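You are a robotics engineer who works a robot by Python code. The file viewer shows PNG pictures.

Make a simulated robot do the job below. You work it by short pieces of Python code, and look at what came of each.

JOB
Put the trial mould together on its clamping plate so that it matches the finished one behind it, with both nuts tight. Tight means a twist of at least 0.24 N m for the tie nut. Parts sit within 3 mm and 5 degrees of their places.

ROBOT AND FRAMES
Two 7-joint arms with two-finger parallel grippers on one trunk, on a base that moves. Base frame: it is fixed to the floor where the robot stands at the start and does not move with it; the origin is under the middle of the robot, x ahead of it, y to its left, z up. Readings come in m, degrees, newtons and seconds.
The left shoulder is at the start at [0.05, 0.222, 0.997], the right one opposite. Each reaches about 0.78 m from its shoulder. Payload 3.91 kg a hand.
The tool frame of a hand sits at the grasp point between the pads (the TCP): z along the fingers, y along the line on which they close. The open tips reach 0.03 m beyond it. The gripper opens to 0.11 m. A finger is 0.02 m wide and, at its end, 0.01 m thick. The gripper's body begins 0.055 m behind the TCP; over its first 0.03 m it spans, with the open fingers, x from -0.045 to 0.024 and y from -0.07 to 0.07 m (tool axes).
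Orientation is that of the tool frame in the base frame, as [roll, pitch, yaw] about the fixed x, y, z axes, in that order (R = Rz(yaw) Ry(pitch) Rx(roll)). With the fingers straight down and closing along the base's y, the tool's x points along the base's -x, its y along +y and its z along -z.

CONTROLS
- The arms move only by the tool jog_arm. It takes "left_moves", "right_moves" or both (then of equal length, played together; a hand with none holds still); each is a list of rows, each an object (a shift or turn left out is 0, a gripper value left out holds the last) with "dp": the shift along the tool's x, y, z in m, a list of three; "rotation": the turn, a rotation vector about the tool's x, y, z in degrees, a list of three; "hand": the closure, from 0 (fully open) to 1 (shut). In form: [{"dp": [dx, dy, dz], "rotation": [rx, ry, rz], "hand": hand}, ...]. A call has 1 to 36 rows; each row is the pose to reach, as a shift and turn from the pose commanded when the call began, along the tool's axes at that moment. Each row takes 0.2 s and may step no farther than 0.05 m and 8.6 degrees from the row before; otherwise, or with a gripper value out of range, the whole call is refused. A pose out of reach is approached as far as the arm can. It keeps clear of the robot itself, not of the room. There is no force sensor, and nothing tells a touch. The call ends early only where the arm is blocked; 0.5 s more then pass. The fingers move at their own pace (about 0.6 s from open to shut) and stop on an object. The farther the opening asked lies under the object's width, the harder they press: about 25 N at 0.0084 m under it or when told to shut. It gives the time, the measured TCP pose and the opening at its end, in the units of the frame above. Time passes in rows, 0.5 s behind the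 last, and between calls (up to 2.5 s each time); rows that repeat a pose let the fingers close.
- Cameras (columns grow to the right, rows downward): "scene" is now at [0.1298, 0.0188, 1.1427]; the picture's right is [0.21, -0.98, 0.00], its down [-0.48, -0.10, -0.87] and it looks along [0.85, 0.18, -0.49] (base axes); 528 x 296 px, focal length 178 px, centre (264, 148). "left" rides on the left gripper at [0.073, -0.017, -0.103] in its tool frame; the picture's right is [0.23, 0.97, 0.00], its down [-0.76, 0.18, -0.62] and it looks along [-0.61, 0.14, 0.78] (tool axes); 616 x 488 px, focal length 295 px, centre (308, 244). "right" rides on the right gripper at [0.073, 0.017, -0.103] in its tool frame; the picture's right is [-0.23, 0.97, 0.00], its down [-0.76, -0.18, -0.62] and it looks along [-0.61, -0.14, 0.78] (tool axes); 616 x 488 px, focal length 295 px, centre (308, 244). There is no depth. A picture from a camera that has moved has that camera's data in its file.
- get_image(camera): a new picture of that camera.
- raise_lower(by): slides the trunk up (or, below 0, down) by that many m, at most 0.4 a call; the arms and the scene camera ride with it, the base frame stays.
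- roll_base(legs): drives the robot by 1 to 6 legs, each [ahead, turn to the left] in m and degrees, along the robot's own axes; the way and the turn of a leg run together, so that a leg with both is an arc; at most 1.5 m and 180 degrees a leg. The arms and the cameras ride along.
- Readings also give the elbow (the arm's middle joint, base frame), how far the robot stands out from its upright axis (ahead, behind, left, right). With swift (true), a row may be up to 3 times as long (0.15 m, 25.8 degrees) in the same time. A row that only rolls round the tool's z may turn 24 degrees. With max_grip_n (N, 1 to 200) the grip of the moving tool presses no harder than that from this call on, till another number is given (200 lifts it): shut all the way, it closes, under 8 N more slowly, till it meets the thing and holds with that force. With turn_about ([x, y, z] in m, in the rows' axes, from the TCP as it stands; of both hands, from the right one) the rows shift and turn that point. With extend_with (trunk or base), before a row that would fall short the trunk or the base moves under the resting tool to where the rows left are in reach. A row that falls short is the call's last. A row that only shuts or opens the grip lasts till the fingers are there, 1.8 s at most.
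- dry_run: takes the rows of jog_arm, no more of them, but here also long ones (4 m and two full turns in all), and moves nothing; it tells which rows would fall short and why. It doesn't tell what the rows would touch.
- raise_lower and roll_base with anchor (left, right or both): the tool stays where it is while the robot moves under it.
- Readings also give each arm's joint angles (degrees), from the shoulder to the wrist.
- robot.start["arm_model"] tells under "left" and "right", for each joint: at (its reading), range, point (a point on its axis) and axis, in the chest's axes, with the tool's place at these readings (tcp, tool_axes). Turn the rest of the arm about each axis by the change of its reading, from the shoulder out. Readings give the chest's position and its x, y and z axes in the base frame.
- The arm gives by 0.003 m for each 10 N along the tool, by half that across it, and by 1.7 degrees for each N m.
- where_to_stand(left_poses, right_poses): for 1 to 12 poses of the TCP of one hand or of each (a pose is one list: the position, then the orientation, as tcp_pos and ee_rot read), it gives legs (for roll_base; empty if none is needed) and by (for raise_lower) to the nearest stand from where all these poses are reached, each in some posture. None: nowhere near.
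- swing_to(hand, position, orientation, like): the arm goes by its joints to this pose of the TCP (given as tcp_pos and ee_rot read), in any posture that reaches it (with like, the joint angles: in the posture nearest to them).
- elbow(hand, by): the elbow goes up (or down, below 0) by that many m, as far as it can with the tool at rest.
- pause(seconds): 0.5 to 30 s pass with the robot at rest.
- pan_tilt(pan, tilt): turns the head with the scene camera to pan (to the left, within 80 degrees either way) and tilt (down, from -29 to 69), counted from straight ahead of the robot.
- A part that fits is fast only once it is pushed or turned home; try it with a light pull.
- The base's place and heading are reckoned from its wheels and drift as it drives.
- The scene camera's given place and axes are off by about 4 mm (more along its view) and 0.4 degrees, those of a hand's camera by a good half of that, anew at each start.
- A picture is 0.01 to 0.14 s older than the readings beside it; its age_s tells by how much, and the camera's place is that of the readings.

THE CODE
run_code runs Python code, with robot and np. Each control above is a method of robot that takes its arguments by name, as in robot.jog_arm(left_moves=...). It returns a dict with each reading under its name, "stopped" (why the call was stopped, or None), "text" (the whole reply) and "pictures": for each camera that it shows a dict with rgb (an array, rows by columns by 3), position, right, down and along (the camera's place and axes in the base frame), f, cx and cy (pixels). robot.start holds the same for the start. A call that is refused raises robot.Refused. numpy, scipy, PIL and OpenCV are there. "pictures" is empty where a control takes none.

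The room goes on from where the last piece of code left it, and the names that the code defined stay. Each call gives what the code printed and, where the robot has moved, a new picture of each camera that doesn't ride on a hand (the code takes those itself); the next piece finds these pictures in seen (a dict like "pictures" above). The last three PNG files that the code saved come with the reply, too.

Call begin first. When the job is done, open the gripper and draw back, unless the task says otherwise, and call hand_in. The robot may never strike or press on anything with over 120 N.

Request:
begin()

```text
The code runs in /workdir/runs/start0.
time_s: 0.0
left_tcp_pos: [0.3904, 0.105, 1.2085]
left_ee_rot: [-180.0, -0.1, -179.9]
left_finger_gap: 0.1097
left_joint angles: [154.5, 9.9, -123.4, 54.7, -29.4, 115.2, -140.7]
left_elbow: [0.1866, 0.2572, 1.2601]
right_tcp_pos: [0.3373, -0.2211, 1.1709]
right_ee_rot: [179.9, 0.1, 179.9]
right_finger_gap: 0.1106
right_joint angles: [-13.5, 146.7, 50.2, 83.1, 146.0, -110.8, 37.7]
right_elbow: [0.1217, -0.3736, 1.245]
trunk travel left (down, up): [-0.239, 0.243]
robot x, y, heading: [0.0008, 0.0008, 0.0]
stands out: [0.438, 0.293, 0.332, 0.448]
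chest position: [0.0008, 0.0005, 0.9974]
chest axes: [[1.0, 0.0, 0.0], [0.0, 1.0, 0.0], [0.0, 0.0, 1.0]]
head pan, tilt: [11.9, 29.5]
at 0 s; pictures: scene
```

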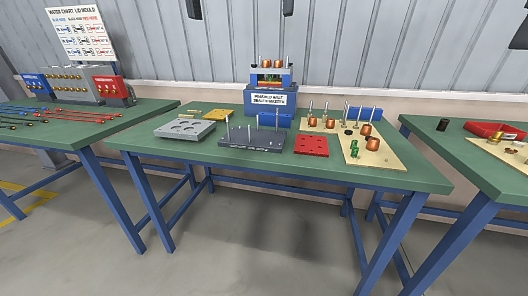

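```python
import json
from PIL import Image
s=robot.start
for k,v in s.items():
    if k not in ('pictures',): print(k, v)
print(s['pictures'].keys())
for c in ['scene','left','right']:
    r=robot.get_image(camera=c)
    p=r['pictures'][c]
    print({k:v for k,v in p.items() if k!='rgb'})
    im=Image.fromarray(p['rgb'])
    if c=='scene': im=im.resize((im.width*3,im.height*3),Image.LANCZOS)
    im.save(c+'.png')
```

```text
stopped None
text time_s: 0.0
left_tcp_pos: [0.3904, 0.105, 1.2085]
left_ee_rot: [-180.0, -0.1, -179.9]
left_finger_gap: 0.1097
left_joint angles: [154.5, 9.9, -123.4, 54.7, -29.4, 115.2, -140.7]
left_elbow: [0.1866, 0.2572, 1.2601]
right_tcp_pos: [0.3373, -0.2211, 1.1709]
right_ee_rot: [179.9, 0.1, 179.9]
right_finger_gap: 0.1106
right_joint angles: [-13.5, 146.7, 50.2, 83.1, 146.0, -110.8, 37.7]
right_elbow: [0.1217, -0.3736, 1.245]
trunk travel left (down, up): [-0.239, 0.243]
robot x, y, heading: [0.0008, 0.0008, 0.0]
stands out: [0.438, 0.293, 0.332, 0.448]
chest position: [0.0008, 0.0005, 0.9974]
chest axes: [[1.0, 0.0, 0.0], [0.0, 1.0, 0.0], [0.0, 0.0, 1.0]]
head pan, tilt: [11.9, 29.5]
time_s 0.0
left_tcp_pos [0.3904, 0.105, 1.2085]
left_ee_rot [-180.0, -0.1, -179.9]
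left_finger_gap 0.1097
left_joint angles [154.5, 9.9, -123.4, 54.7, -29.4, 115.2, -140.7]
left_elbow [0.1866, 0.2572, 1.2601]
right_tcp_pos [0.3373, -0.2211, 1.1709]
right_ee_rot [179.9, 0.1, 179.9]
right_finger_gap 0.1106
right_joint angles [-13.5, 146.7, 50.2, 83.1, 146.0, -110.8, 37.7]
right_elbow [0.1217, -0.3736, 1.245]
trunk travel left (down, up) [-0.239, 0.243]
robot x, y, heading [0.0008, 0.0008, 0.0]
stands out [0.438, 0.293, 0.332, 0.448]
chest position [0.0008, 0.0005, 0.9974]
chest axes [[1.0, 0.0, 0.0], [0.0, 1.0, 0.0], [0.0, 0.0, 1.0]]
head pan, tilt [11.9, 29.5]
arm_model {'left': {'at': [154.48, 9.86, -123.4, 54.66, -29.43, 115.16, -140.71], 'range': [[-66.0, 170.0], [-23.0, 147.0], [-147.0, 147.0], [2.0, 144.0], [-164.0, 164.0], [-115.0, 115.0], [-172.0, 172.0]], 'point': [[0.05, 0.1578, 0.0], [0.05, 0.2222, 0.0], [0.0879, 0.2375, 0.0794], [0.1875, 0.2567, 0.2624], [0.2526, 0.2163, 0.3174], [0.3899, 0.1043, 0.4009], [0.3899, 0.1043, 0.3459]], 'axis': [[0.0, -1.0, 0.0], [-0.9024, 0.0, 0.4309], [-0.4245, -0.1712, -0.8891], [0.7128, 0.5423, -0.4448], [-0.701, 0.572, -0.426], [0.6323, 0.7747, -0.0002], [-0.0006, 0.0007, 1.0]], 'slides': [False, False, False, False, False, False, False], 'tcp': [0.39, 0.1042, 0.2109], 'tool_axes': [[-1.0, -0.0012, -0.0006], [-0.0012, 1.0, -0.0007], [0.0006, -0.0007, -1.0]]}, 'right': {'at': [-13.54, 146.67, 50.17, 83.09, 146.02, -110.81, 37.74], 'range': [[-66.0, 170.0], [-23.0, 147.0], [-147.0, 147.0], [2.0, 144.0], [-164.0, 164.0], [-115.0, 115.0], [-172.0, 172.0]], 'point': [[0.05, -0.1578, 0.0], [0.05, -0.2222, 0.0], [0.0675, -0.2713, 0.0725], [0.1227, -0.3729, 0.2469], [0.193, -0.3328, 0.2953], [0.3379, -0.221, 0.365], [0.3379, -0.221, 0.31]], 'axis': [[0.0, -1.0, 0.0], [-0.9722, 0.0, 0.2342], [0.1956, -0.5495, 0.8123],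 [-0.6641, 0.5352, 0.522], [0.7399, 0.5708, 0.3561], [0.6107, -0.7918, 0.0003], [0.0008, 0.0002, -1.0]], 'slides': [False, False, False, False, False, False, False], 'tcp': [0.338, -0.2209, 0.175], 'tool_axes': [[-1.0, 0.0017, -0.0008], [0.0017, 1.0, 0.0002], [0.0008, 0.0002, -1.0]]}}
dict_keys(['scene', 'right', 'left'])
{'position': array([0.1298, 0.0188, 1.1427]), 'right': array([ 0.2054, -0.9787,  0.    ]), 'down': array([-0.4818, -0.1011, -0.8704]), 'along': array([ 0.8519,  0.1788, -0.4923]), 'f': 177.8, 'cx': 264.0, 'cy': 148.0, 'age_s': 0.042}
{'position': array([0.3166, 0.0865, 1.3128]), 'right': array([-2.278e-01,  9.737e-01, -7.000e-04]), 'down': array([0.7616, 0.1787, 0.6228]), 'along': array([ 0.6066,  0.1413, -0.7823]), 'f': 295.3, 'cx': 308.0, 'cy': 244.0, 'age_s': 0.024}
{'position': array([ 0.2656, -0.2038,  1.2758]), 'right': array([2.290e-01, 9.735e-01, 6.000e-04]), 'down': array([ 0.7615, -0.1795,  0.6228]), 'along': array([ 0.6064, -0.1422, -0.7824]), 'f': 295.3, 'cx': 308.0, 'cy': 244.0, 'age_s': 0.035}
at 0 s; pictures: scene.png, left.png, right.png
```

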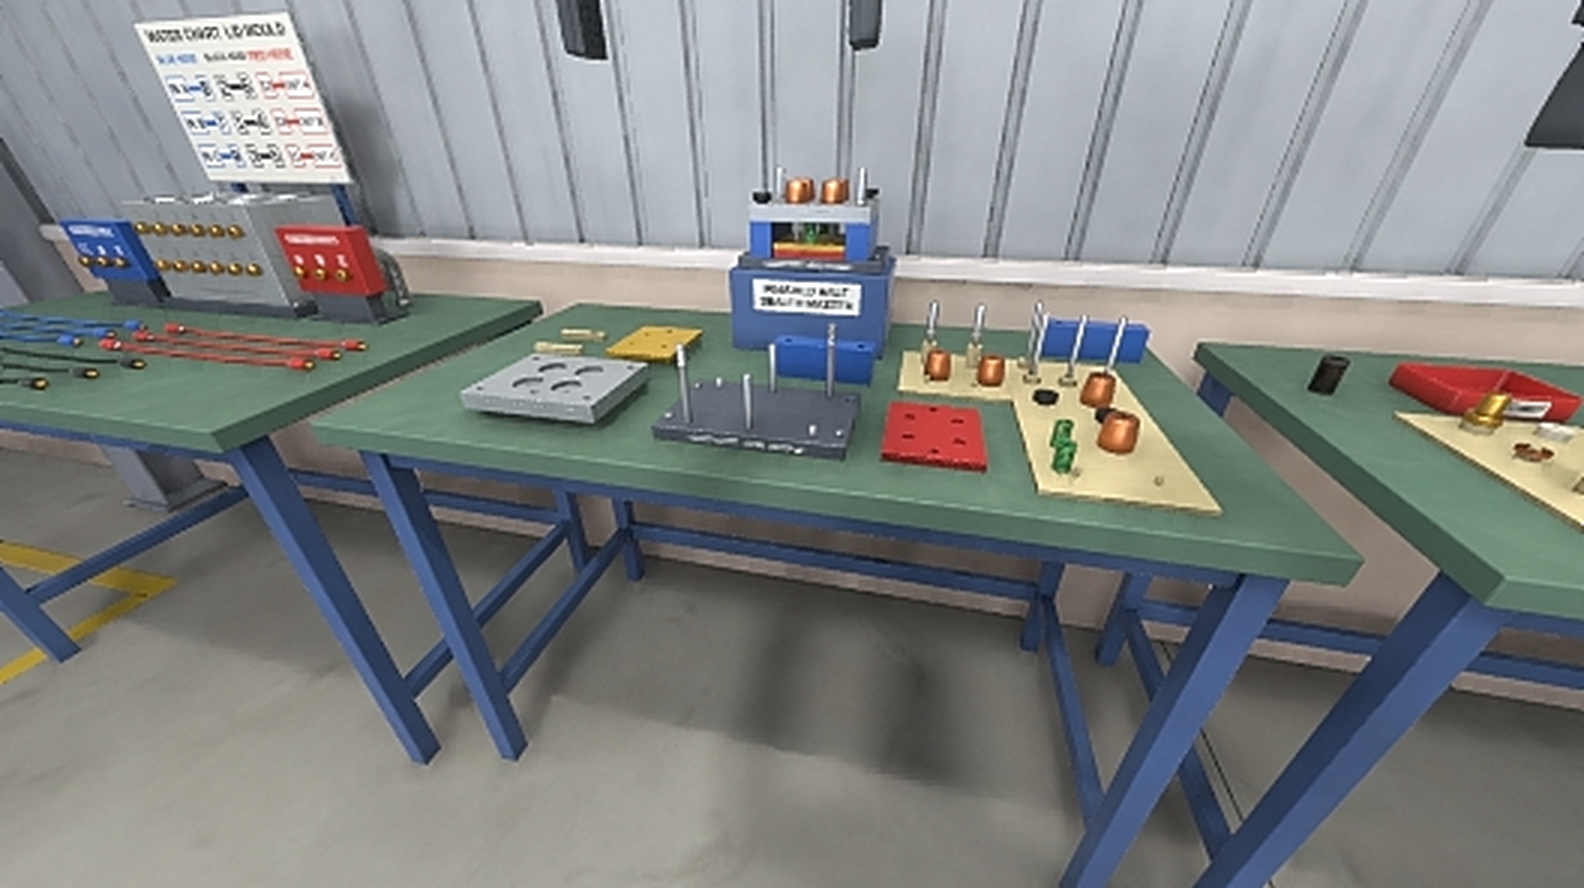

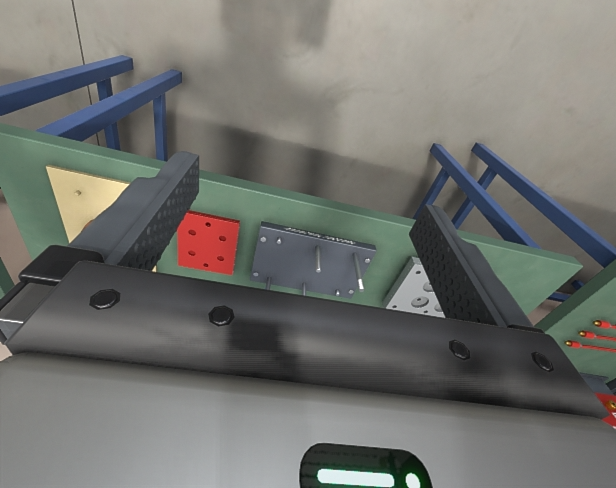

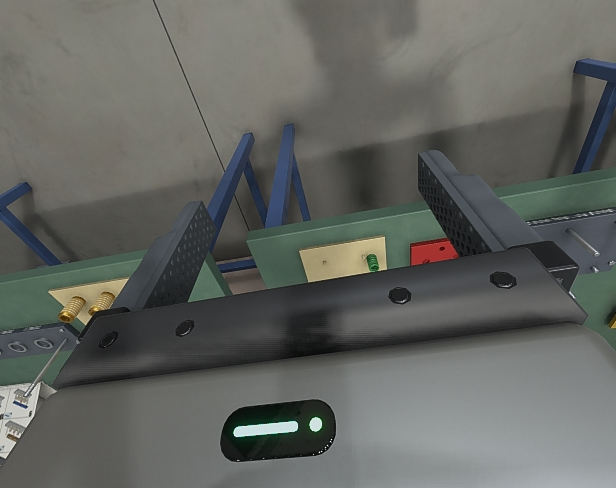

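```python
from scipy.spatial.transform import Rotation as Rot
import cv2
def ray(p,u,v):
    d=np.array(p['along'])+np.array(p['right'])*(u-p['cx'])/p['f']+np.array(p['down'])*(v-p['cy'])/p['f']
    return np.array(p['position']), d/np.linalg.norm(d)
def onz(p,u,v,z):
    o,d=ray(p,u,v); return o+d*(z-o[2])/d[2]
def proj(p,X):
    d=np.array(X)-np.array(p['position']); w=d@np.array(p['along'])
    return np.array([p['cx']+p['f']*(d@np.array(p['right']))/w, p['cy']+p['f']*(d@np.array(p['down']))/w])
def tri(obs):
    A=np.zeros((3,3));b=np.zeros(3)
    for p,u,v in obs:
        o,d=ray(p,u,v);M=np.eye(3)-np.outer(d,d);A+=M;b+=M@o
    X=np.linalg.solve(A,b)
    return X,[np.round(proj(p,X)-[u,v],1) for p,u,v in obs]
def pic(c):
    return robot.get_image(camera=c)['pictures'][c]
P0={c:pic(c) for c in ['scene','left','right']}
np.set_printoptions(precision=4,suppress=True,linewidth=150)
print(tri([(P0['scene'],880/3,459/3),(P0['left'],240,221)]))
print(tri([(P0['scene'],1220/3,512/3),(P0['left'],47,167),(P0['right'],299,250)]))
X,_=tri([(P0['scene'],1220/3,512/3),(P0['left'],47,167),(P0['right'],299,250)])
z=X[2]
for n,(u,v) in dict(FL=(312,424),FR=(1362,560),BL=(580,303),BR=(1140,335),cpFL=(653,440),cpFR=(846,458),box_L=(735,348),boxR=(882,358)).items():
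    print(n,onz(P0['scene'],u/3,v/3,z))
```

```text
(array([0.6715, 0.0285, 0.8215]), [array([-0.2,  0. ]), array([-0.4,  0. ])])
(array([ 0.6279, -0.3059,  0.8271]), [array([0.5, 0.4]), array([ 0.6, -1. ]), array([0.6, 1.4])])
FL [0.6002 0.7489 0.8271]
FR [ 0.5774 -0.3929  0.8271]
BL [1.2103 0.7344 0.8271]
BR [ 1.2183 -0.4219  0.8271]
cpFL [0.6509 0.3012 0.8271]
cpFR [0.6567 0.066  0.8271]
box_L [0.9918 0.3024 0.8271]
boxR [0.9945 0.0457 0.8271]
at 0 s; pictures: none, as the robot has not moved
```

```python
def show(r,keys=None):
    print(r['text'])
r=robot.raise_lower(by=0.1)
r=robot.roll_base(legs=[[0,45],[0.24,0],[0,-45]])
show(r)
r=robot.pan_tilt(pan=0,tilt=35)
p=pic('scene')
def save(p,name,scale=1,crop=None,rot=False):
    im=Image.fromarray(p['rgb'])
    if crop: im=im.crop(crop)
    if scale!=1: im=im.resize((int(im.width*scale),int(im.height*scale)),Image.LANCZOS)
    if rot: im=im.rotate(180)
    im.save(name+'.png')
save(p,'scene',3)
```

```text
time_s: 7.8
left_tcp_pos: [0.5493, 0.2828, 1.3086]
left_ee_rot: [180.0, 0.0, -179.6]
left_finger_gap: 0.1097
left_joint angles: [154.5, 9.8, -123.3, 54.4, -29.5, 115.4, -140.8]
left_elbow: [0.3437, 0.4327, 1.3608]
right_tcp_pos: [0.4979, -0.043, 1.2725]
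right_ee_rot: [-179.9, 0.2, -179.8]
right_finger_gap: 0.1106
right_joint angles: [-13.5, 146.7, 50.2, 82.9, 146.0, -110.9, 37.7]
right_elbow: [0.2841, -0.1955, 1.3451]
trunk travel left (down, up): [-0.338, 0.144]
robot x, y, heading: [0.1637, 0.179, 0.4]
stands out: [0.438, 0.293, 0.331, 0.448]
chest position: [0.1587, 0.1777, 1.097]
chest axes: [[1.0, 0.0053, 0.0], [-0.0053, 1.0, 0.0], [0.0, 0.0, 1.0]]
head pan, tilt: [11.9, 29.5]
at 9 s; pictures: scene, scene.png
```

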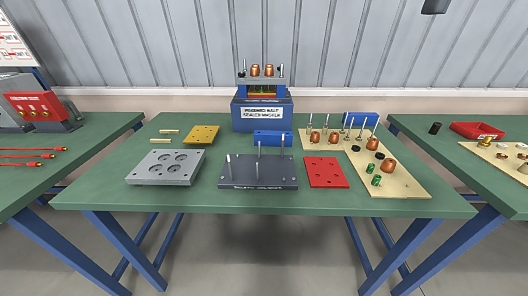

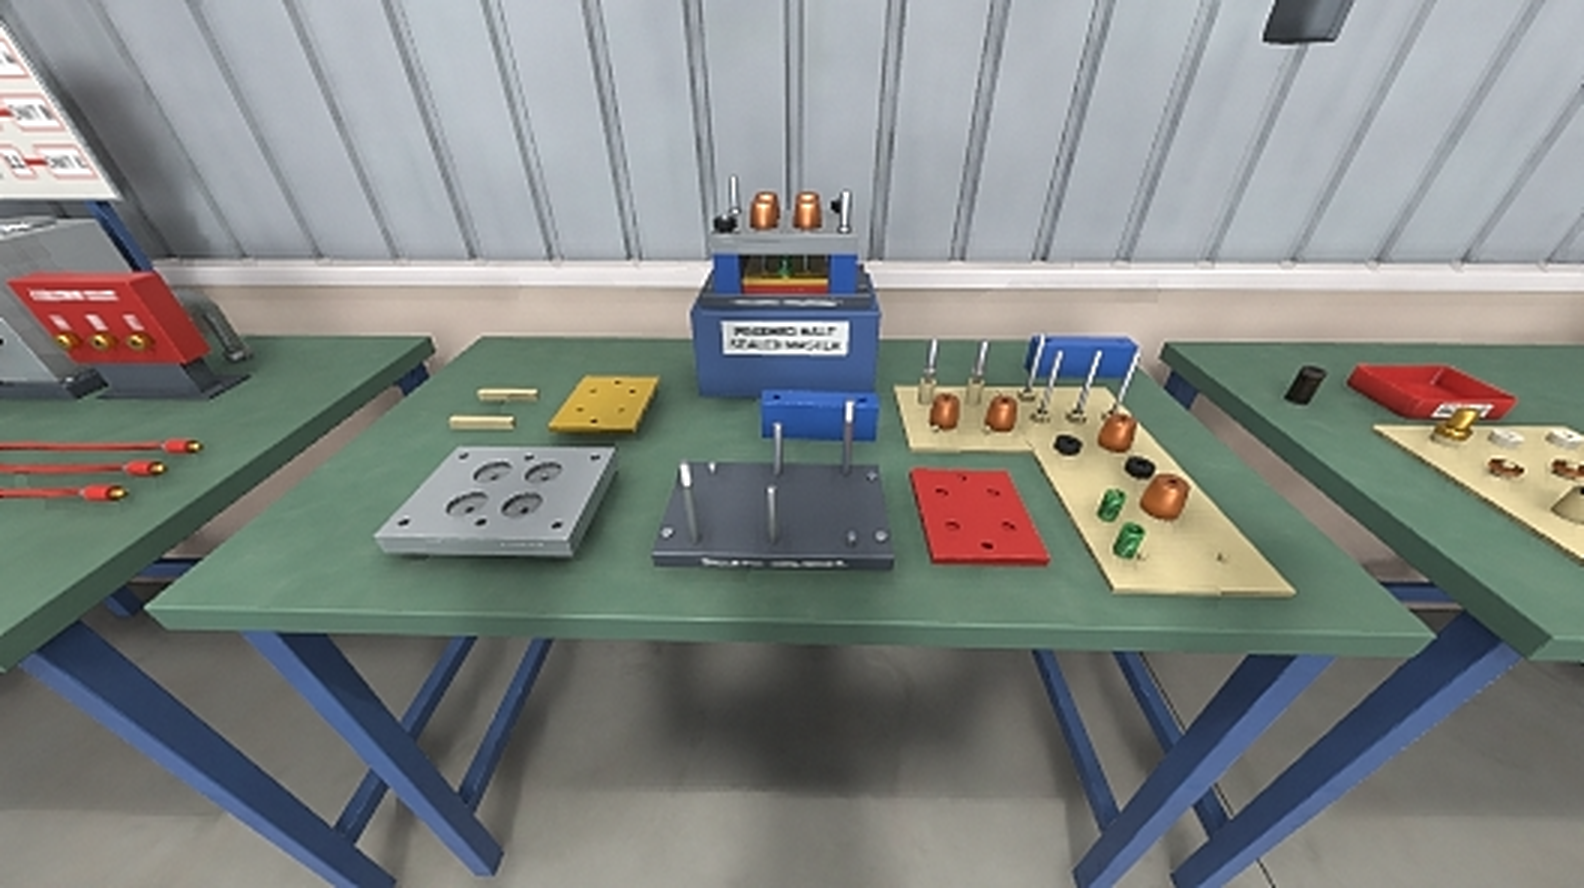

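```python
ST={}
def upd(r):
    for k,v in r.items():
        if k not in('pictures','text'): ST[k]=v
    return r
def pic(c):
    r=robot.get_image(camera=c); return r['pictures'][c]
def pose(h):
    return np.array(ST[h+'_tcp_pos'],float), Rot.from_euler('xyz',ST[h+'_ee_rot'],degrees=True)
def Rdown(yaw=0,pitch=0):
    # yaw: turn about base z from the standard (camera at the robot's side); pitch>0: fingers point forward
    return Rot.from_euler('z',yaw,degrees=True)*Rot.from_euler('y',-pitch,degrees=True)*Rot.from_euler('xyz',[180,0,180],degrees=True)
def mkrows(p0,R0,way,step=0.03,astep=6):
    # way: list of (pos,R) in base frame -> list of absolute poses
    out=[];pp,RR=p0,R0
    for p,R in way:
        p=np.array(p,float); rv=(RR.inv()*R).as_rotvec()
        n=max(1,int(np.ceil(max(np.linalg.norm(p-pp)/step,np.degrees(np.linalg.norm(rv))/astep))))
        for i in range(1,n+1):
            out.append((pp+(p-pp)*i/n, RR*Rot.from_rotvec(rv*i/n)))
        pp,RR=p,R
    return out
def rel(p0,R0,poses,hand=None):
    rows=[]
    for p,R in poses:
        d=dict(dp=[float(x) for x in R0.inv().apply(p-p0)],rotation=[float(x) for x in (R0.inv()*R).as_rotvec(degrees=True)])
        if hand is not None: d['hand']=float(hand)
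        rows.append(d)
    return rows
def brief(h):
    print(h,'t',ST['time_s'],ST[h+'_tcp_pos'],ST[h+'_ee_rot'],'gap',ST[h+'_finger_gap'],'q',ST[h+'_joint angles'],'el',ST[h+'_elbow'])
r=upd(robot.roll_base(legs=[[0.14,0]]))
show(r)
for c in ['left','right']:
    save(pic(c),c,2,rot=True)
print(r.keys())
```

```text
time_s: 10.1
left_tcp_pos: [0.6931, 0.2859, 1.307]
left_ee_rot: [180.0, -0.2, -179.6]
left_finger_gap: 0.1097
left_joint angles: [154.4, 9.8, -123.3, 54.3, -29.5, 115.5, -140.8]
left_elbow: [0.4885, 0.4372, 1.3587]
right_tcp_pos: [0.6436, -0.0399, 1.2705]
right_ee_rot: [-180.0, -0.3, -179.7]
right_finger_gap: 0.1106
right_joint angles: [-13.6, 146.7, 50.1, 82.9, 146.1, -111.0, 37.6]
right_elbow: [0.4266, -0.1936, 1.3435]
trunk travel left (down, up): [-0.338, 0.144]
robot x, y, heading: [0.2996, 0.1771, 0.5]
stands out: [0.442, 0.293, 0.331, 0.447]
chest position: [0.3042, 0.178, 1.0973]
chest axes: [[1.0, 0.0068, -0.0029], [-0.0068, 1.0, -0.0001], [0.0029, 0.0001, 1.0]]
head pan, tilt: [0.0, 35.0]
dict_keys(['stopped', 'text', 'time_s', 'left_tcp_pos', 'left_ee_rot', 'left_finger_gap', 'left_joint angles', 'left_elbow', 'right_tcp_pos', 'right_ee_rot', 'right_finger_gap', 'right_joint angles', 'right_elbow', 'trunk travel left (down, up)', 'robot x, y, heading', 'stands out', 'chest position', 'chest axes', 'head pan, tilt', 'pictures'])
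at 10 s; pictures: scene, left.png, right.png
```

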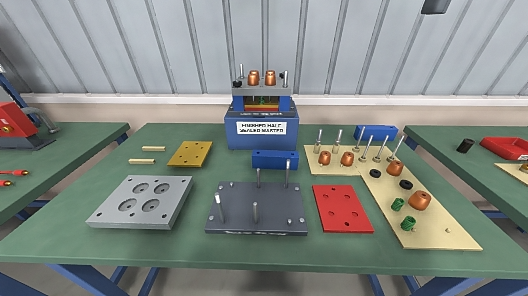

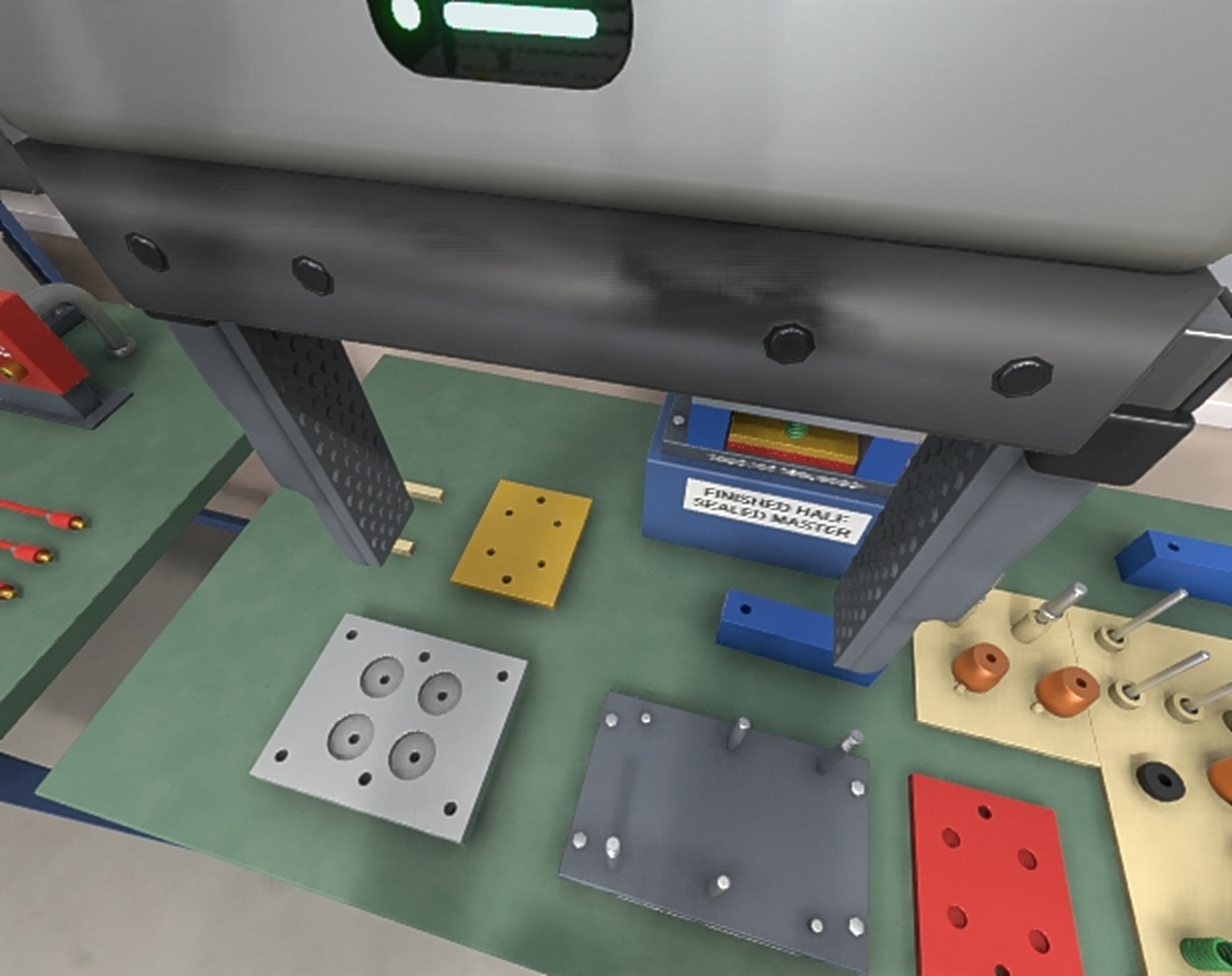

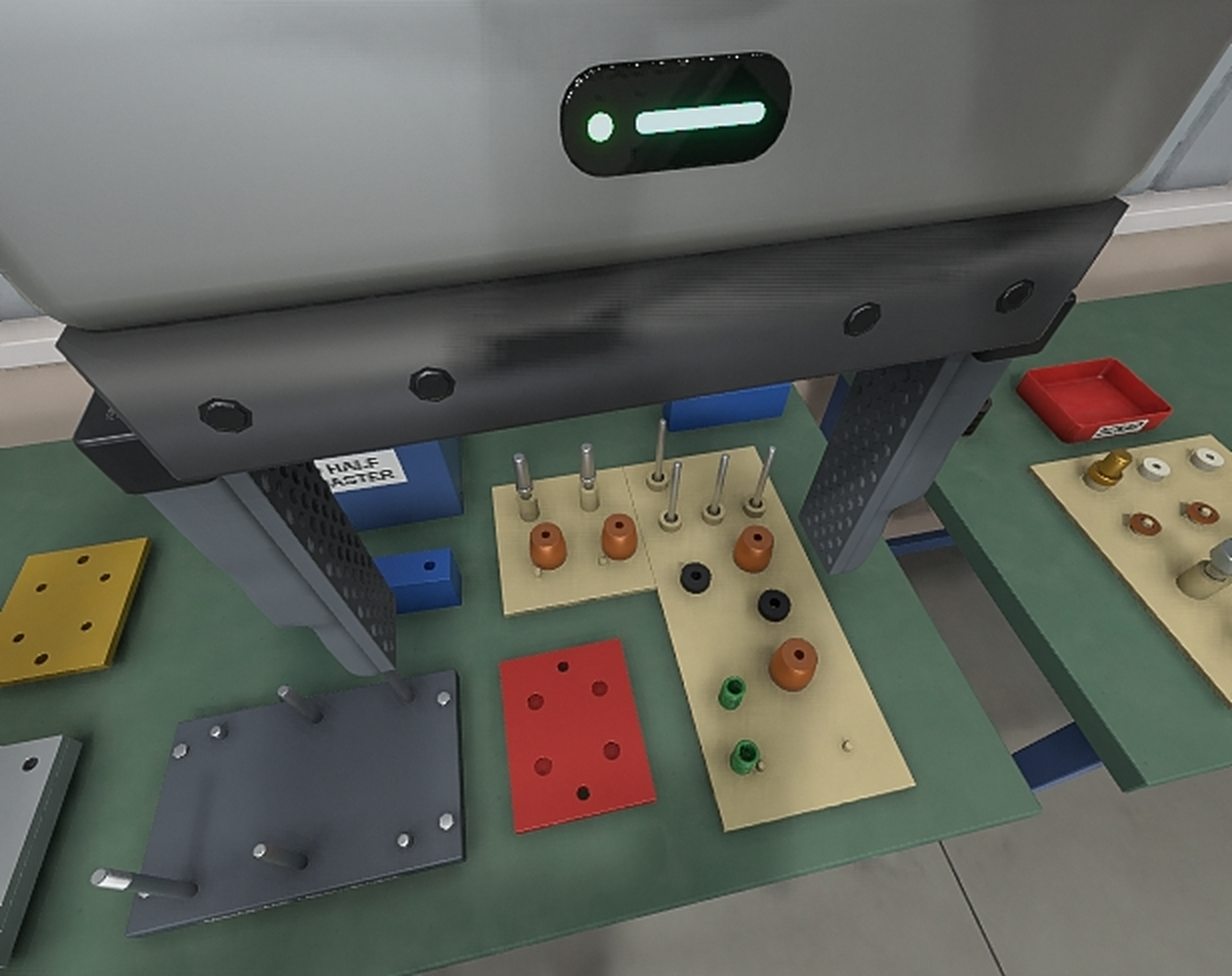

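```python
AM=robot.start['arm_model']
def fk(h,q,full=False):
    m=AM[h];R=np.eye(3);t=np.zeros(3);pts=[];axs=[]
    for i in range(7):
        a=np.array(m['axis'][i]);a=a/np.linalg.norm(a);p=np.array(m['point'][i])
        pts.append(R@p+t);axs.append(R@a)
        Ri=Rot.from_rotvec(a*np.radians(q[i]-m['at'][i])).as_matrix()
        t=R@(p-Ri@p)+t;R=R@Ri
    T=np.array(m['tool_axes']).T
    P=R@np.array(m['tcp'])+t;Rt=R@T
    if full: return P,Rt,np.array(pts),np.array(axs)
    return P,Rt
def chest():
    return np.array(ST['chest position']),np.array(ST['chest axes']).T
for h in ['left','right']:
    P,R=fk(h,ST[h+'_joint angles']);c,C=chest()
    print(c+C@P,Rot.from_matrix(C@R).as_euler('xyz',degrees=True),ST[h+'_tcp_pos'])
    P,R,pts,axs=fk(h,[0]*7,True);print(P,R,pts,axs,sep='\n')
def ik(h,p,R,q0,c=None,C=None,iters=80,center=0.0):
    if c is None: c,C=chest()
    if C is None: C=np.eye(3)
    pt=C.T@(np.array(p)-c);Rt=C.T@R.as_matrix()
    rg=np.array(AM[h]['range']);q=np.array(q0,float)
    for it in range(iters):
        P,Rm,pts,axs=fk(h,q,True)
        e=np.r_[pt-P,0.3*Rot.from_matrix(Rt@Rm.T).as_rotvec()]
        J=np.vstack([np.cross(axs,P-pts).T,0.3*axs.T])
        Ji=J.T@np.linalg.inv(J@J.T+1e-4*np.eye(6))
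        dq=Ji@e
        if center and it<iters-15:
            u=(q-rg.mean(1))/(rg[:,1]-rg[:,0])*2
            dq+=(np.eye(7)-Ji@J)@(-center*u**5)
        n=np.abs(dq).max()
        if n>0.3: dq*=0.3/n
        q=np.clip(q+np.degrees(dq),rg[:,0],rg[:,1])
        if not center and np.linalg.norm(e)<1e-4: break
    P,Rm,pts,axs=fk(h,q,True)
    err=np.linalg.norm(np.r_[pt-P,0.3*Rot.from_matrix(Rt@Rm.T).as_rotvec()])
    return q,err,c+C@pts[3],np.min(np.minimum(q-rg[:,0],rg[:,1]-q))
def sols(h,p,R,n=30,c=None):
    rg=np.array(AM[h]['range']);out=[]
    rs=np.random.RandomState(0)
    for i in range(n):
        q,e,el,m=ik(h,p,R,rs.uniform(rg[:,0],rg[:,1]),c=c,center=0.3)
        if e<0.002 and not any(np.abs(q-o[0]).max()<20 for o in out): out.append((q,el,m))
    return sorted(out,key=lambda o:-o[2])
for h in ['left','right']:
  for cz in [1.0,1.1,1.2]:
    print(h,cz)
    for q,el,m in sols(h,[0.73,0.18,0.92],Rdown(),c=np.array([0.3,0.18,cz]))[:5]: print(np.round(q),el,round(m))
```

```text
[0.694  0.2854 1.308 ] [-179.9737   -0.2233 -179.5564] [0.6931, 0.2859, 1.307]
[ 0.05    0.2221 -0.7756]
[[-1.      0.      0.    ]
 [ 0.      1.     -0.0001]
 [-0.     -0.0001 -1.    ]]
[[ 0.05    0.1578  0.    ]
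 [ 0.05    0.2222  0.    ]
 [ 0.05    0.2222 -0.0893]
 [ 0.07    0.2222 -0.2976]
 [ 0.05    0.2221 -0.3897]
 [ 0.05    0.2221 -0.5856]
 [ 0.05    0.2221 -0.6406]]
[[ 0.     -1.      0.    ]
 [ 1.      0.     -0.0001]
 [ 0.      0.      1.    ]
 [ 0.0001 -1.      0.0001]
 [-0.      0.0001  1.    ]
 [-0.     -1.      0.0001]
 [-0.      0.0001  1.    ]]
[ 0.6443 -0.0411  1.2716] [ 179.9675   -0.3131 -179.6882] [0.6436, -0.0399, 1.2705]
[ 0.0497 -0.2221 -0.7756]
[[-1.     -0.0001 -0.0003]
 [-0.0001  1.      0.    ]
 [ 0.0003  0.     -1.    ]]
[[ 0.05   -0.1578  0.    ]
 [ 0.05   -0.2222  0.    ]
 [ 0.05   -0.2222 -0.0893]
 [ 0.07   -0.2221 -0.2976]
 [ 0.0499 -0.2222 -0.3897]
 [ 0.0499 -0.2222 -0.5856]
 [ 0.0498 -0.2221 -0.6406]]
[[ 0.     -1.      0.    ]
 [-1.      0.      0.0001]
 [-0.0002  0.     -1.    ]
 [ 0.0001 -1.     -0.0001]
 [-0.0002  0.0001 -1.    ]
 [ 0.0001 -1.     -0.0001]
 [-0.0003  0.     -1.    ]]
left 1.0
[ 113.   13.  -99.   87.  -68.   88. -108.] [0.6228 0.448  1.1116] 27
[109.  13. -94.  87. 109. -91.  73.] [0.6281 0.4499 1.0967] 24
left 1.1
[ 100.   13. -100.   91.  -81.   82. -104.] [0.6405 0.4522 1.1456] 33
[ 96.  14. -96.  91.  96. -86.  76.] [0.6421 0.4543 1.1303] 29
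[  76.   11.  -70.   91.   75. -107.   75.] [0.6378 0.4426 1.033 ] 8
left 1.2
[  85.   13. -101.   88.  -94.   78. -104.] [0.6434 0.4483 1.1723] 36
[ 78.  13. -92.  88.  79. -85.  75.] [0.6377 0.4521 1.1391] 30
right 1.0
[ 113.   13.  -99.   87.  -68.   88. -108.] [ 0.6228 -0.0881  1.1116] 27
[109.  13. -94.  87. 109. -91.  73.] [ 0.6281 -0.0898  1.0966] 24
right 1.1
[ 100.   13. -100.   91.  -81.   82. -104.] [ 0.6405 -0.0922  1.1456] 33
[ 96.  14. -96.  91.  96. -86.  76.] [ 0.6421 -0.0942  1.1303] 29
[  75.   11.  -70.   91.   75. -107.   75.] [ 0.6377 -0.0823  1.0323] 8
right 1.2
[  85.   13. -101.   88.  -94.   78. -104.] [ 0.6434 -0.0883  1.1724] 36
[ 78.  13. -92.  88.  79. -85.  75.] [ 0.6377 -0.092   1.139 ] 30
at 10 s; pictures: none, as the robot has not moved
```

```python
def jog(h,rows,**kw):
    r=upd(robot.jog_arm(**{h+'_moves':rows},**kw))
    if r['stopped']: print('STOPPED',r['stopped'])
    return r
def goto(h,way,step=0.03,astep=6,hand=None,hold=0,**kw):
    p0,R0=pose(h)
    poses=mkrows(p0,R0,way,step,astep)
    poses+= [poses[-1]]*hold
    while poses:
        ch,poses=poses[:36],poses[36:]
        r=jog(h,rel(p0,R0,ch,hand),**kw)
        if r['stopped']: return r
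        p0,R0=ch[-1]
    return r
def eul(R): return [float(x) for x in R.as_euler('xyz',degrees=True)]
def swing(h,p,R,like=None):
    kw={} if like is None else dict(like=[float(x) for x in like])
    r=upd(robot.swing_to(hand=h,position=[float(x) for x in p],orientation=eul(R),**kw))
    if r['stopped']: print('STOPPED',r['stopped'])
    return r
Q0=[100,13,-100,91,-81,82,-104]
R=Rdown(0,55);p=[0.87,0.22,1.17]
print(ik('left',p,R,ST['left_joint angles'],center=0.3))
p0,R0=pose('left')
print(robot.dry_run(left_moves=rel(p0,R0,mkrows(p0,R0,[(p,R)])))['text'])
```

```text
(array([ 123.3186,   19.178 ,  -98.3885,   89.7482, -111.1747,   74.7536, -105.3144]), np.float64(3.35242183934253e-16), array([0.5945, 0.4813, 1.2519]), np.float64(40.24640813304708))
every row is in reach
at 10 s; pictures: scene
```

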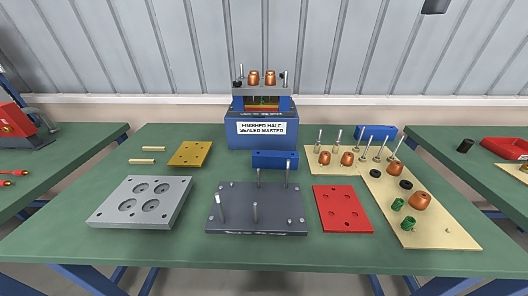

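```python
goto('left',[([0.87,0.22,1.17],Rdown(0,65))])
brief('left')
PM1=pic('left');save(PM1,'left',2,rot=True)
```

```text
left t 12.7 [0.8686, 0.2201, 1.172] [-180.0, 65.2, -179.9] gap 0.1097 q [142.8, 12.4, -126.0, 96.5, -110.0, 54.0, -85.5] el [0.5371, 0.4508, 1.3231]
at 13 s; pictures: scene, left.png
```

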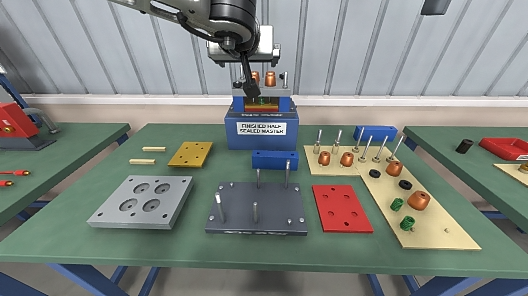

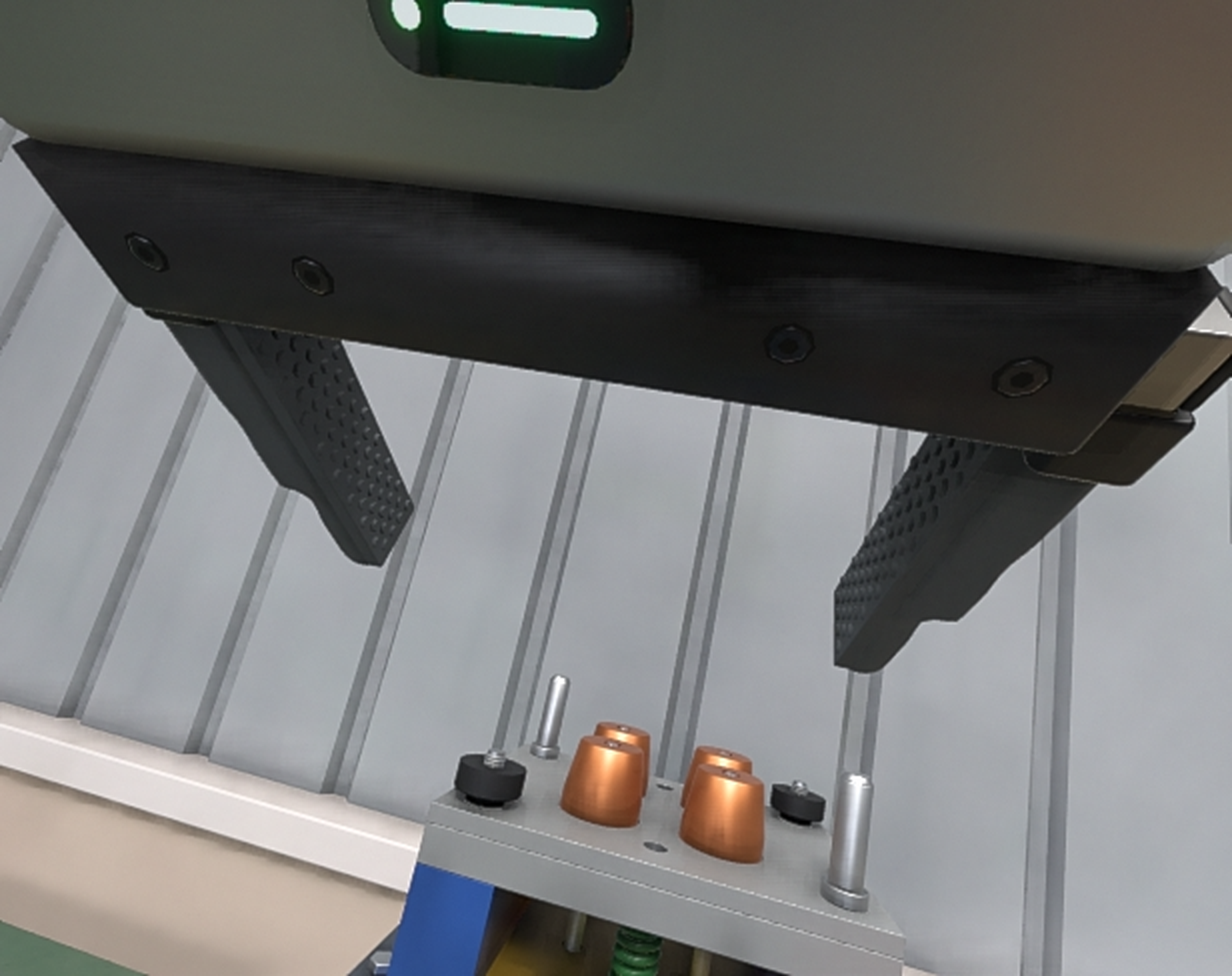

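```python
def virt(p,target,fov=40,size=(1000,800),up=None):
    # virtual upright camera at the same place, aimed at target
    o=np.array(p['position']);a=np.array(target)-o;a/=np.linalg.norm(a)
    if up is None: up=np.array([0,0,1.]) if a[2]>-0.8 else np.array([1.,0,0])
    r=np.cross(a,up);r/=np.linalg.norm(r);d=np.cross(a,r)
    W,H=size;f=W/2/np.tan(np.radians(fov/2))
    uu,vv=np.meshgrid(np.arange(W),np.arange(H))
    D=a+r*((uu-W/2)/f)[...,None]+d*((vv-H/2)/f)[...,None]
    w=D@np.array(p['along'])
    mx=p['cx']+p['f']*(D@np.array(p['right']))/w-0.5;my=p['cy']+p['f']*(D@np.array(p['down']))/w-0.5
    mx[w<=0]=-10
    rgb=cv2.remap(p['rgb'],mx.astype('f4'),my.astype('f4'),cv2.INTER_CUBIC)
    return dict(rgb=rgb,position=o,right=r,down=d,along=a,f=f,cx=W/2,cy=H/2)
goto('left',[([0.88,0.20,1.09],Rdown(0,60))])
brief('left')
PM2=pic('left');V2=virt(PM2,[1.05,0.17,1.03],75,(1300,1000));save(V2,'left')
```

```text
left t 13.7 [0.8775, 0.2002, 1.0913] [179.9, 60.0, -180.0] gap 0.1097 q [133.9, 7.8, -127.4, 95.1, -113.9, 53.9, -79.5] el [0.5708, 0.4243, 1.2945]
at 14 s; pictures: scene, left.png
```

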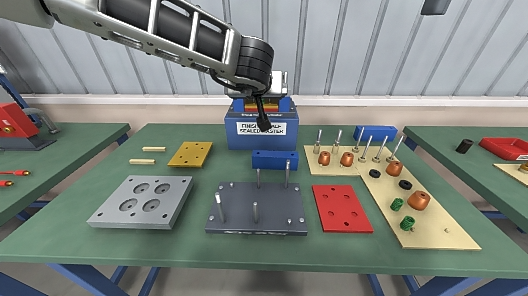

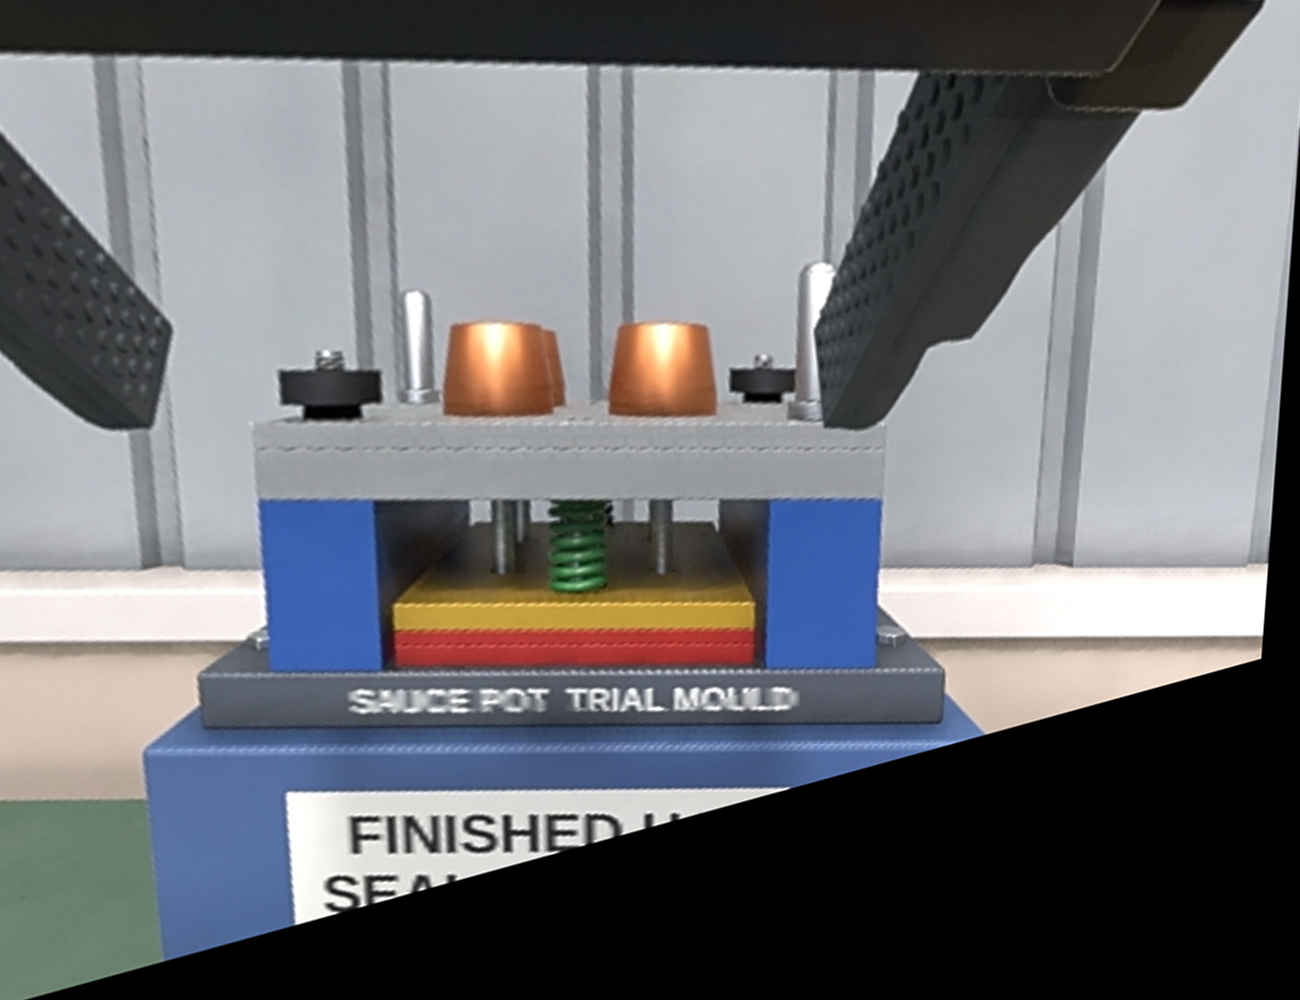

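```python
goto('left',[([0.88,0.20,1.22],Rdown(0,55)),([0.98,0.20,1.25],Rdown(0,30))])
brief('left')
PM3=pic('left');V3=virt(PM3,[1.08,0.17,1.05],60,(1300,1000));save(V3,'left')
```

```text
left t 16.2 [0.9425, 0.1982, 1.236] [-179.9, 39.5, 179.5] gap 0.1097 q [122.5, -17.4, -110.0, 6.3, -72.4, 81.2, -157.0] el [0.5896, 0.2965, 1.238]
at 16 s; pictures: scene, left.png
```

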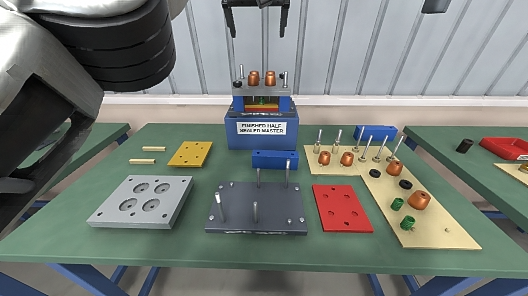

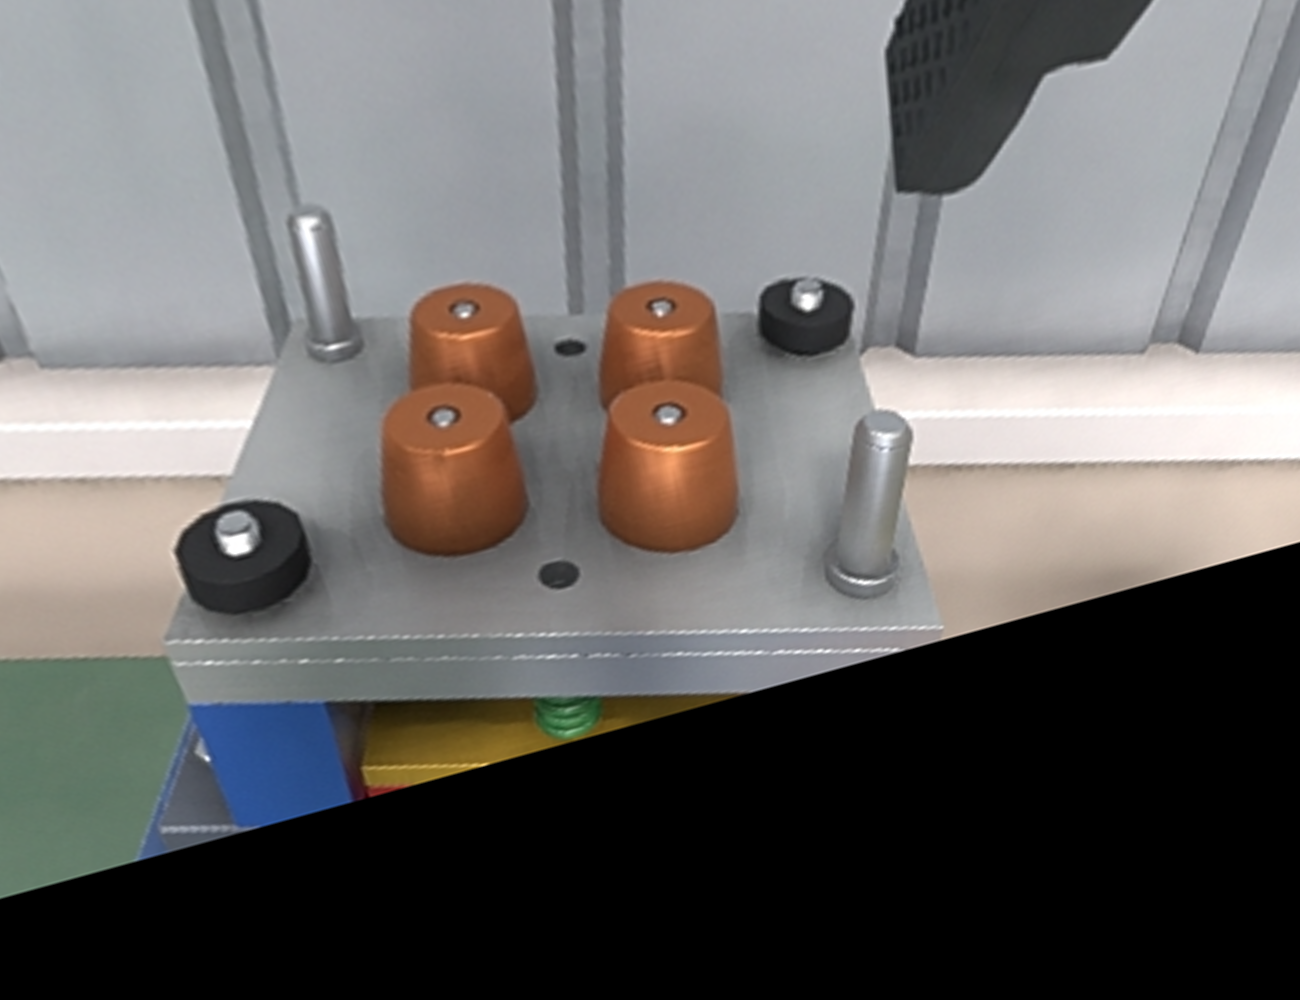

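```python
def goto(h,way,step=0.03,astep=6,hand=None,hold=0,**kw):
    p0,R0=pose(h)
    poses=mkrows(p0,R0,way,step,astep)
    poses+= [poses[-1]]*hold
    while poses:
        ch,poses=poses[:36],poses[36:]
        r=jog(h,rel(p0,R0,ch,hand),**kw)
        p0,R0=ch[-1]
        p,R=pose(h);e=p-p0;a=np.degrees((R*R0.inv()).magnitude())
        if r['stopped'] or np.linalg.norm(e)>0.005 or a>2:
            print('OFF',e,a,r['text'].split('time_s')[0], [l for l in r['text'].split('\n') if l.split(':')[0] not in ST]); raise RuntimeError('off target')
    return r
try:
    goto('left',[([0.85,0.25,1.22],Rdown(0,40)),([0.72,0.42,1.08],Rdown(0,0))])
except RuntimeError as e: print(e)
brief('left')
print(ik('right',[0.68,-0.15,1.15],Rdown(),Q0,center=0.3))
```

```text
left t 19.8 [0.717, 0.4185, 1.0788] [-179.8, 0.2, -179.7] gap 0.1097 q [135.3, 48.2, -117.2, 100.4, -60.5, 93.1, -134.2] el [0.5021, 0.6125, 1.2411]
(array([ 137.2787,   61.4593, -103.6173,   95.9284,  -63.9174,  115.    , -141.9022]), np.float64(0.002379786192830138), array([ 0.4671, -0.2941,  1.2085]), np.float64(0.0))
at 20 s; pictures: scene
```

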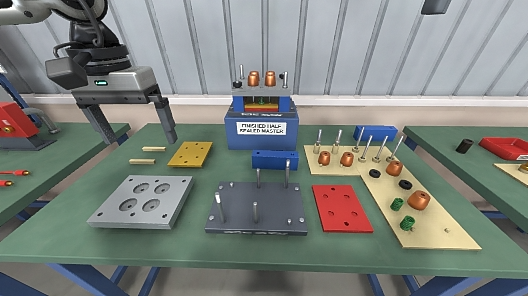

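```python
p=[0.72,-0.12,1.16];R=Rdown(0,15)
q,e,el,m=ik('right',p,R,Q0,center=0.3);print(q,e,el,m)
try:
    r=swing('right',p,R,like=q);print(r['text'])
except robot.Refused as e: print('refused',e)
def ortho(p,z,xr,yr,res=0.0004):
    xs=np.arange(xr[1],xr[0],-res);ys=np.arange(yr[1],yr[0],-res)
    Y,X=np.meshgrid(ys,xs);D=np.stack([X,Y,np.full_like(X,z)],-1)-np.array(p['position'])
    w=D@np.array(p['along'])
    mx=p['cx']+p['f']*(D@np.array(p['right']))/w-0.5;my=p['cy']+p['f']*(D@np.array(p['down']))/w-0.5
    mx[w<=0]=-10
    return cv2.remap(p['rgb'],mx.astype('f4'),my.astype('f4'),cv2.INTER_CUBIC)
PL1=pic('left');save(PL1,'left',2,rot=True)
PR1=pic('right');save(PR1,'right',2,rot=True)
```

```text
[ 131.8025   59.651   -94.7475   99.1578  -73.488   105.9447 -138.3745] 2.2923036879295916e-16 [ 0.4816 -0.2886  1.2052] 9.055251940302611
time_s: 25.8
left_tcp_pos: [0.717, 0.418, 1.0791]
left_ee_rot: [-179.8, 0.2, -179.7]
left_finger_gap: 0.1097
left_joint angles: [136.0, 47.8, -118.3, 100.5, -60.0, 92.5, -134.5]
left_elbow: [0.5018, 0.6126, 1.2445]
right_tcp_pos: [0.7193, -0.1211, 1.1602]
right_ee_rot: [-180.0, 15.1, 180.0]
right_finger_gap: 0.1106
right_joint angles: [133.7, 59.6, -97.7, 99.5, -72.8, 104.5, -138.4]
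right_elbow: [0.4785, -0.2889, 1.2117]
trunk travel left (down, up): [-0.338, 0.144]
robot x, y, heading: [0.2995, 0.1771, 0.5]
stands out: [0.466, 0.293, 0.503, 0.534]
chest position: [0.3022, 0.1791, 1.0952]
chest axes: [[1.0, 0.0068, 0.0], [-0.0068, 1.0, 0.0001], [0.0, -0.0001, 1.0]]
head pan, tilt: [0.0, 35.0]
at 26 s; pictures: scene, left.png, right.png
```

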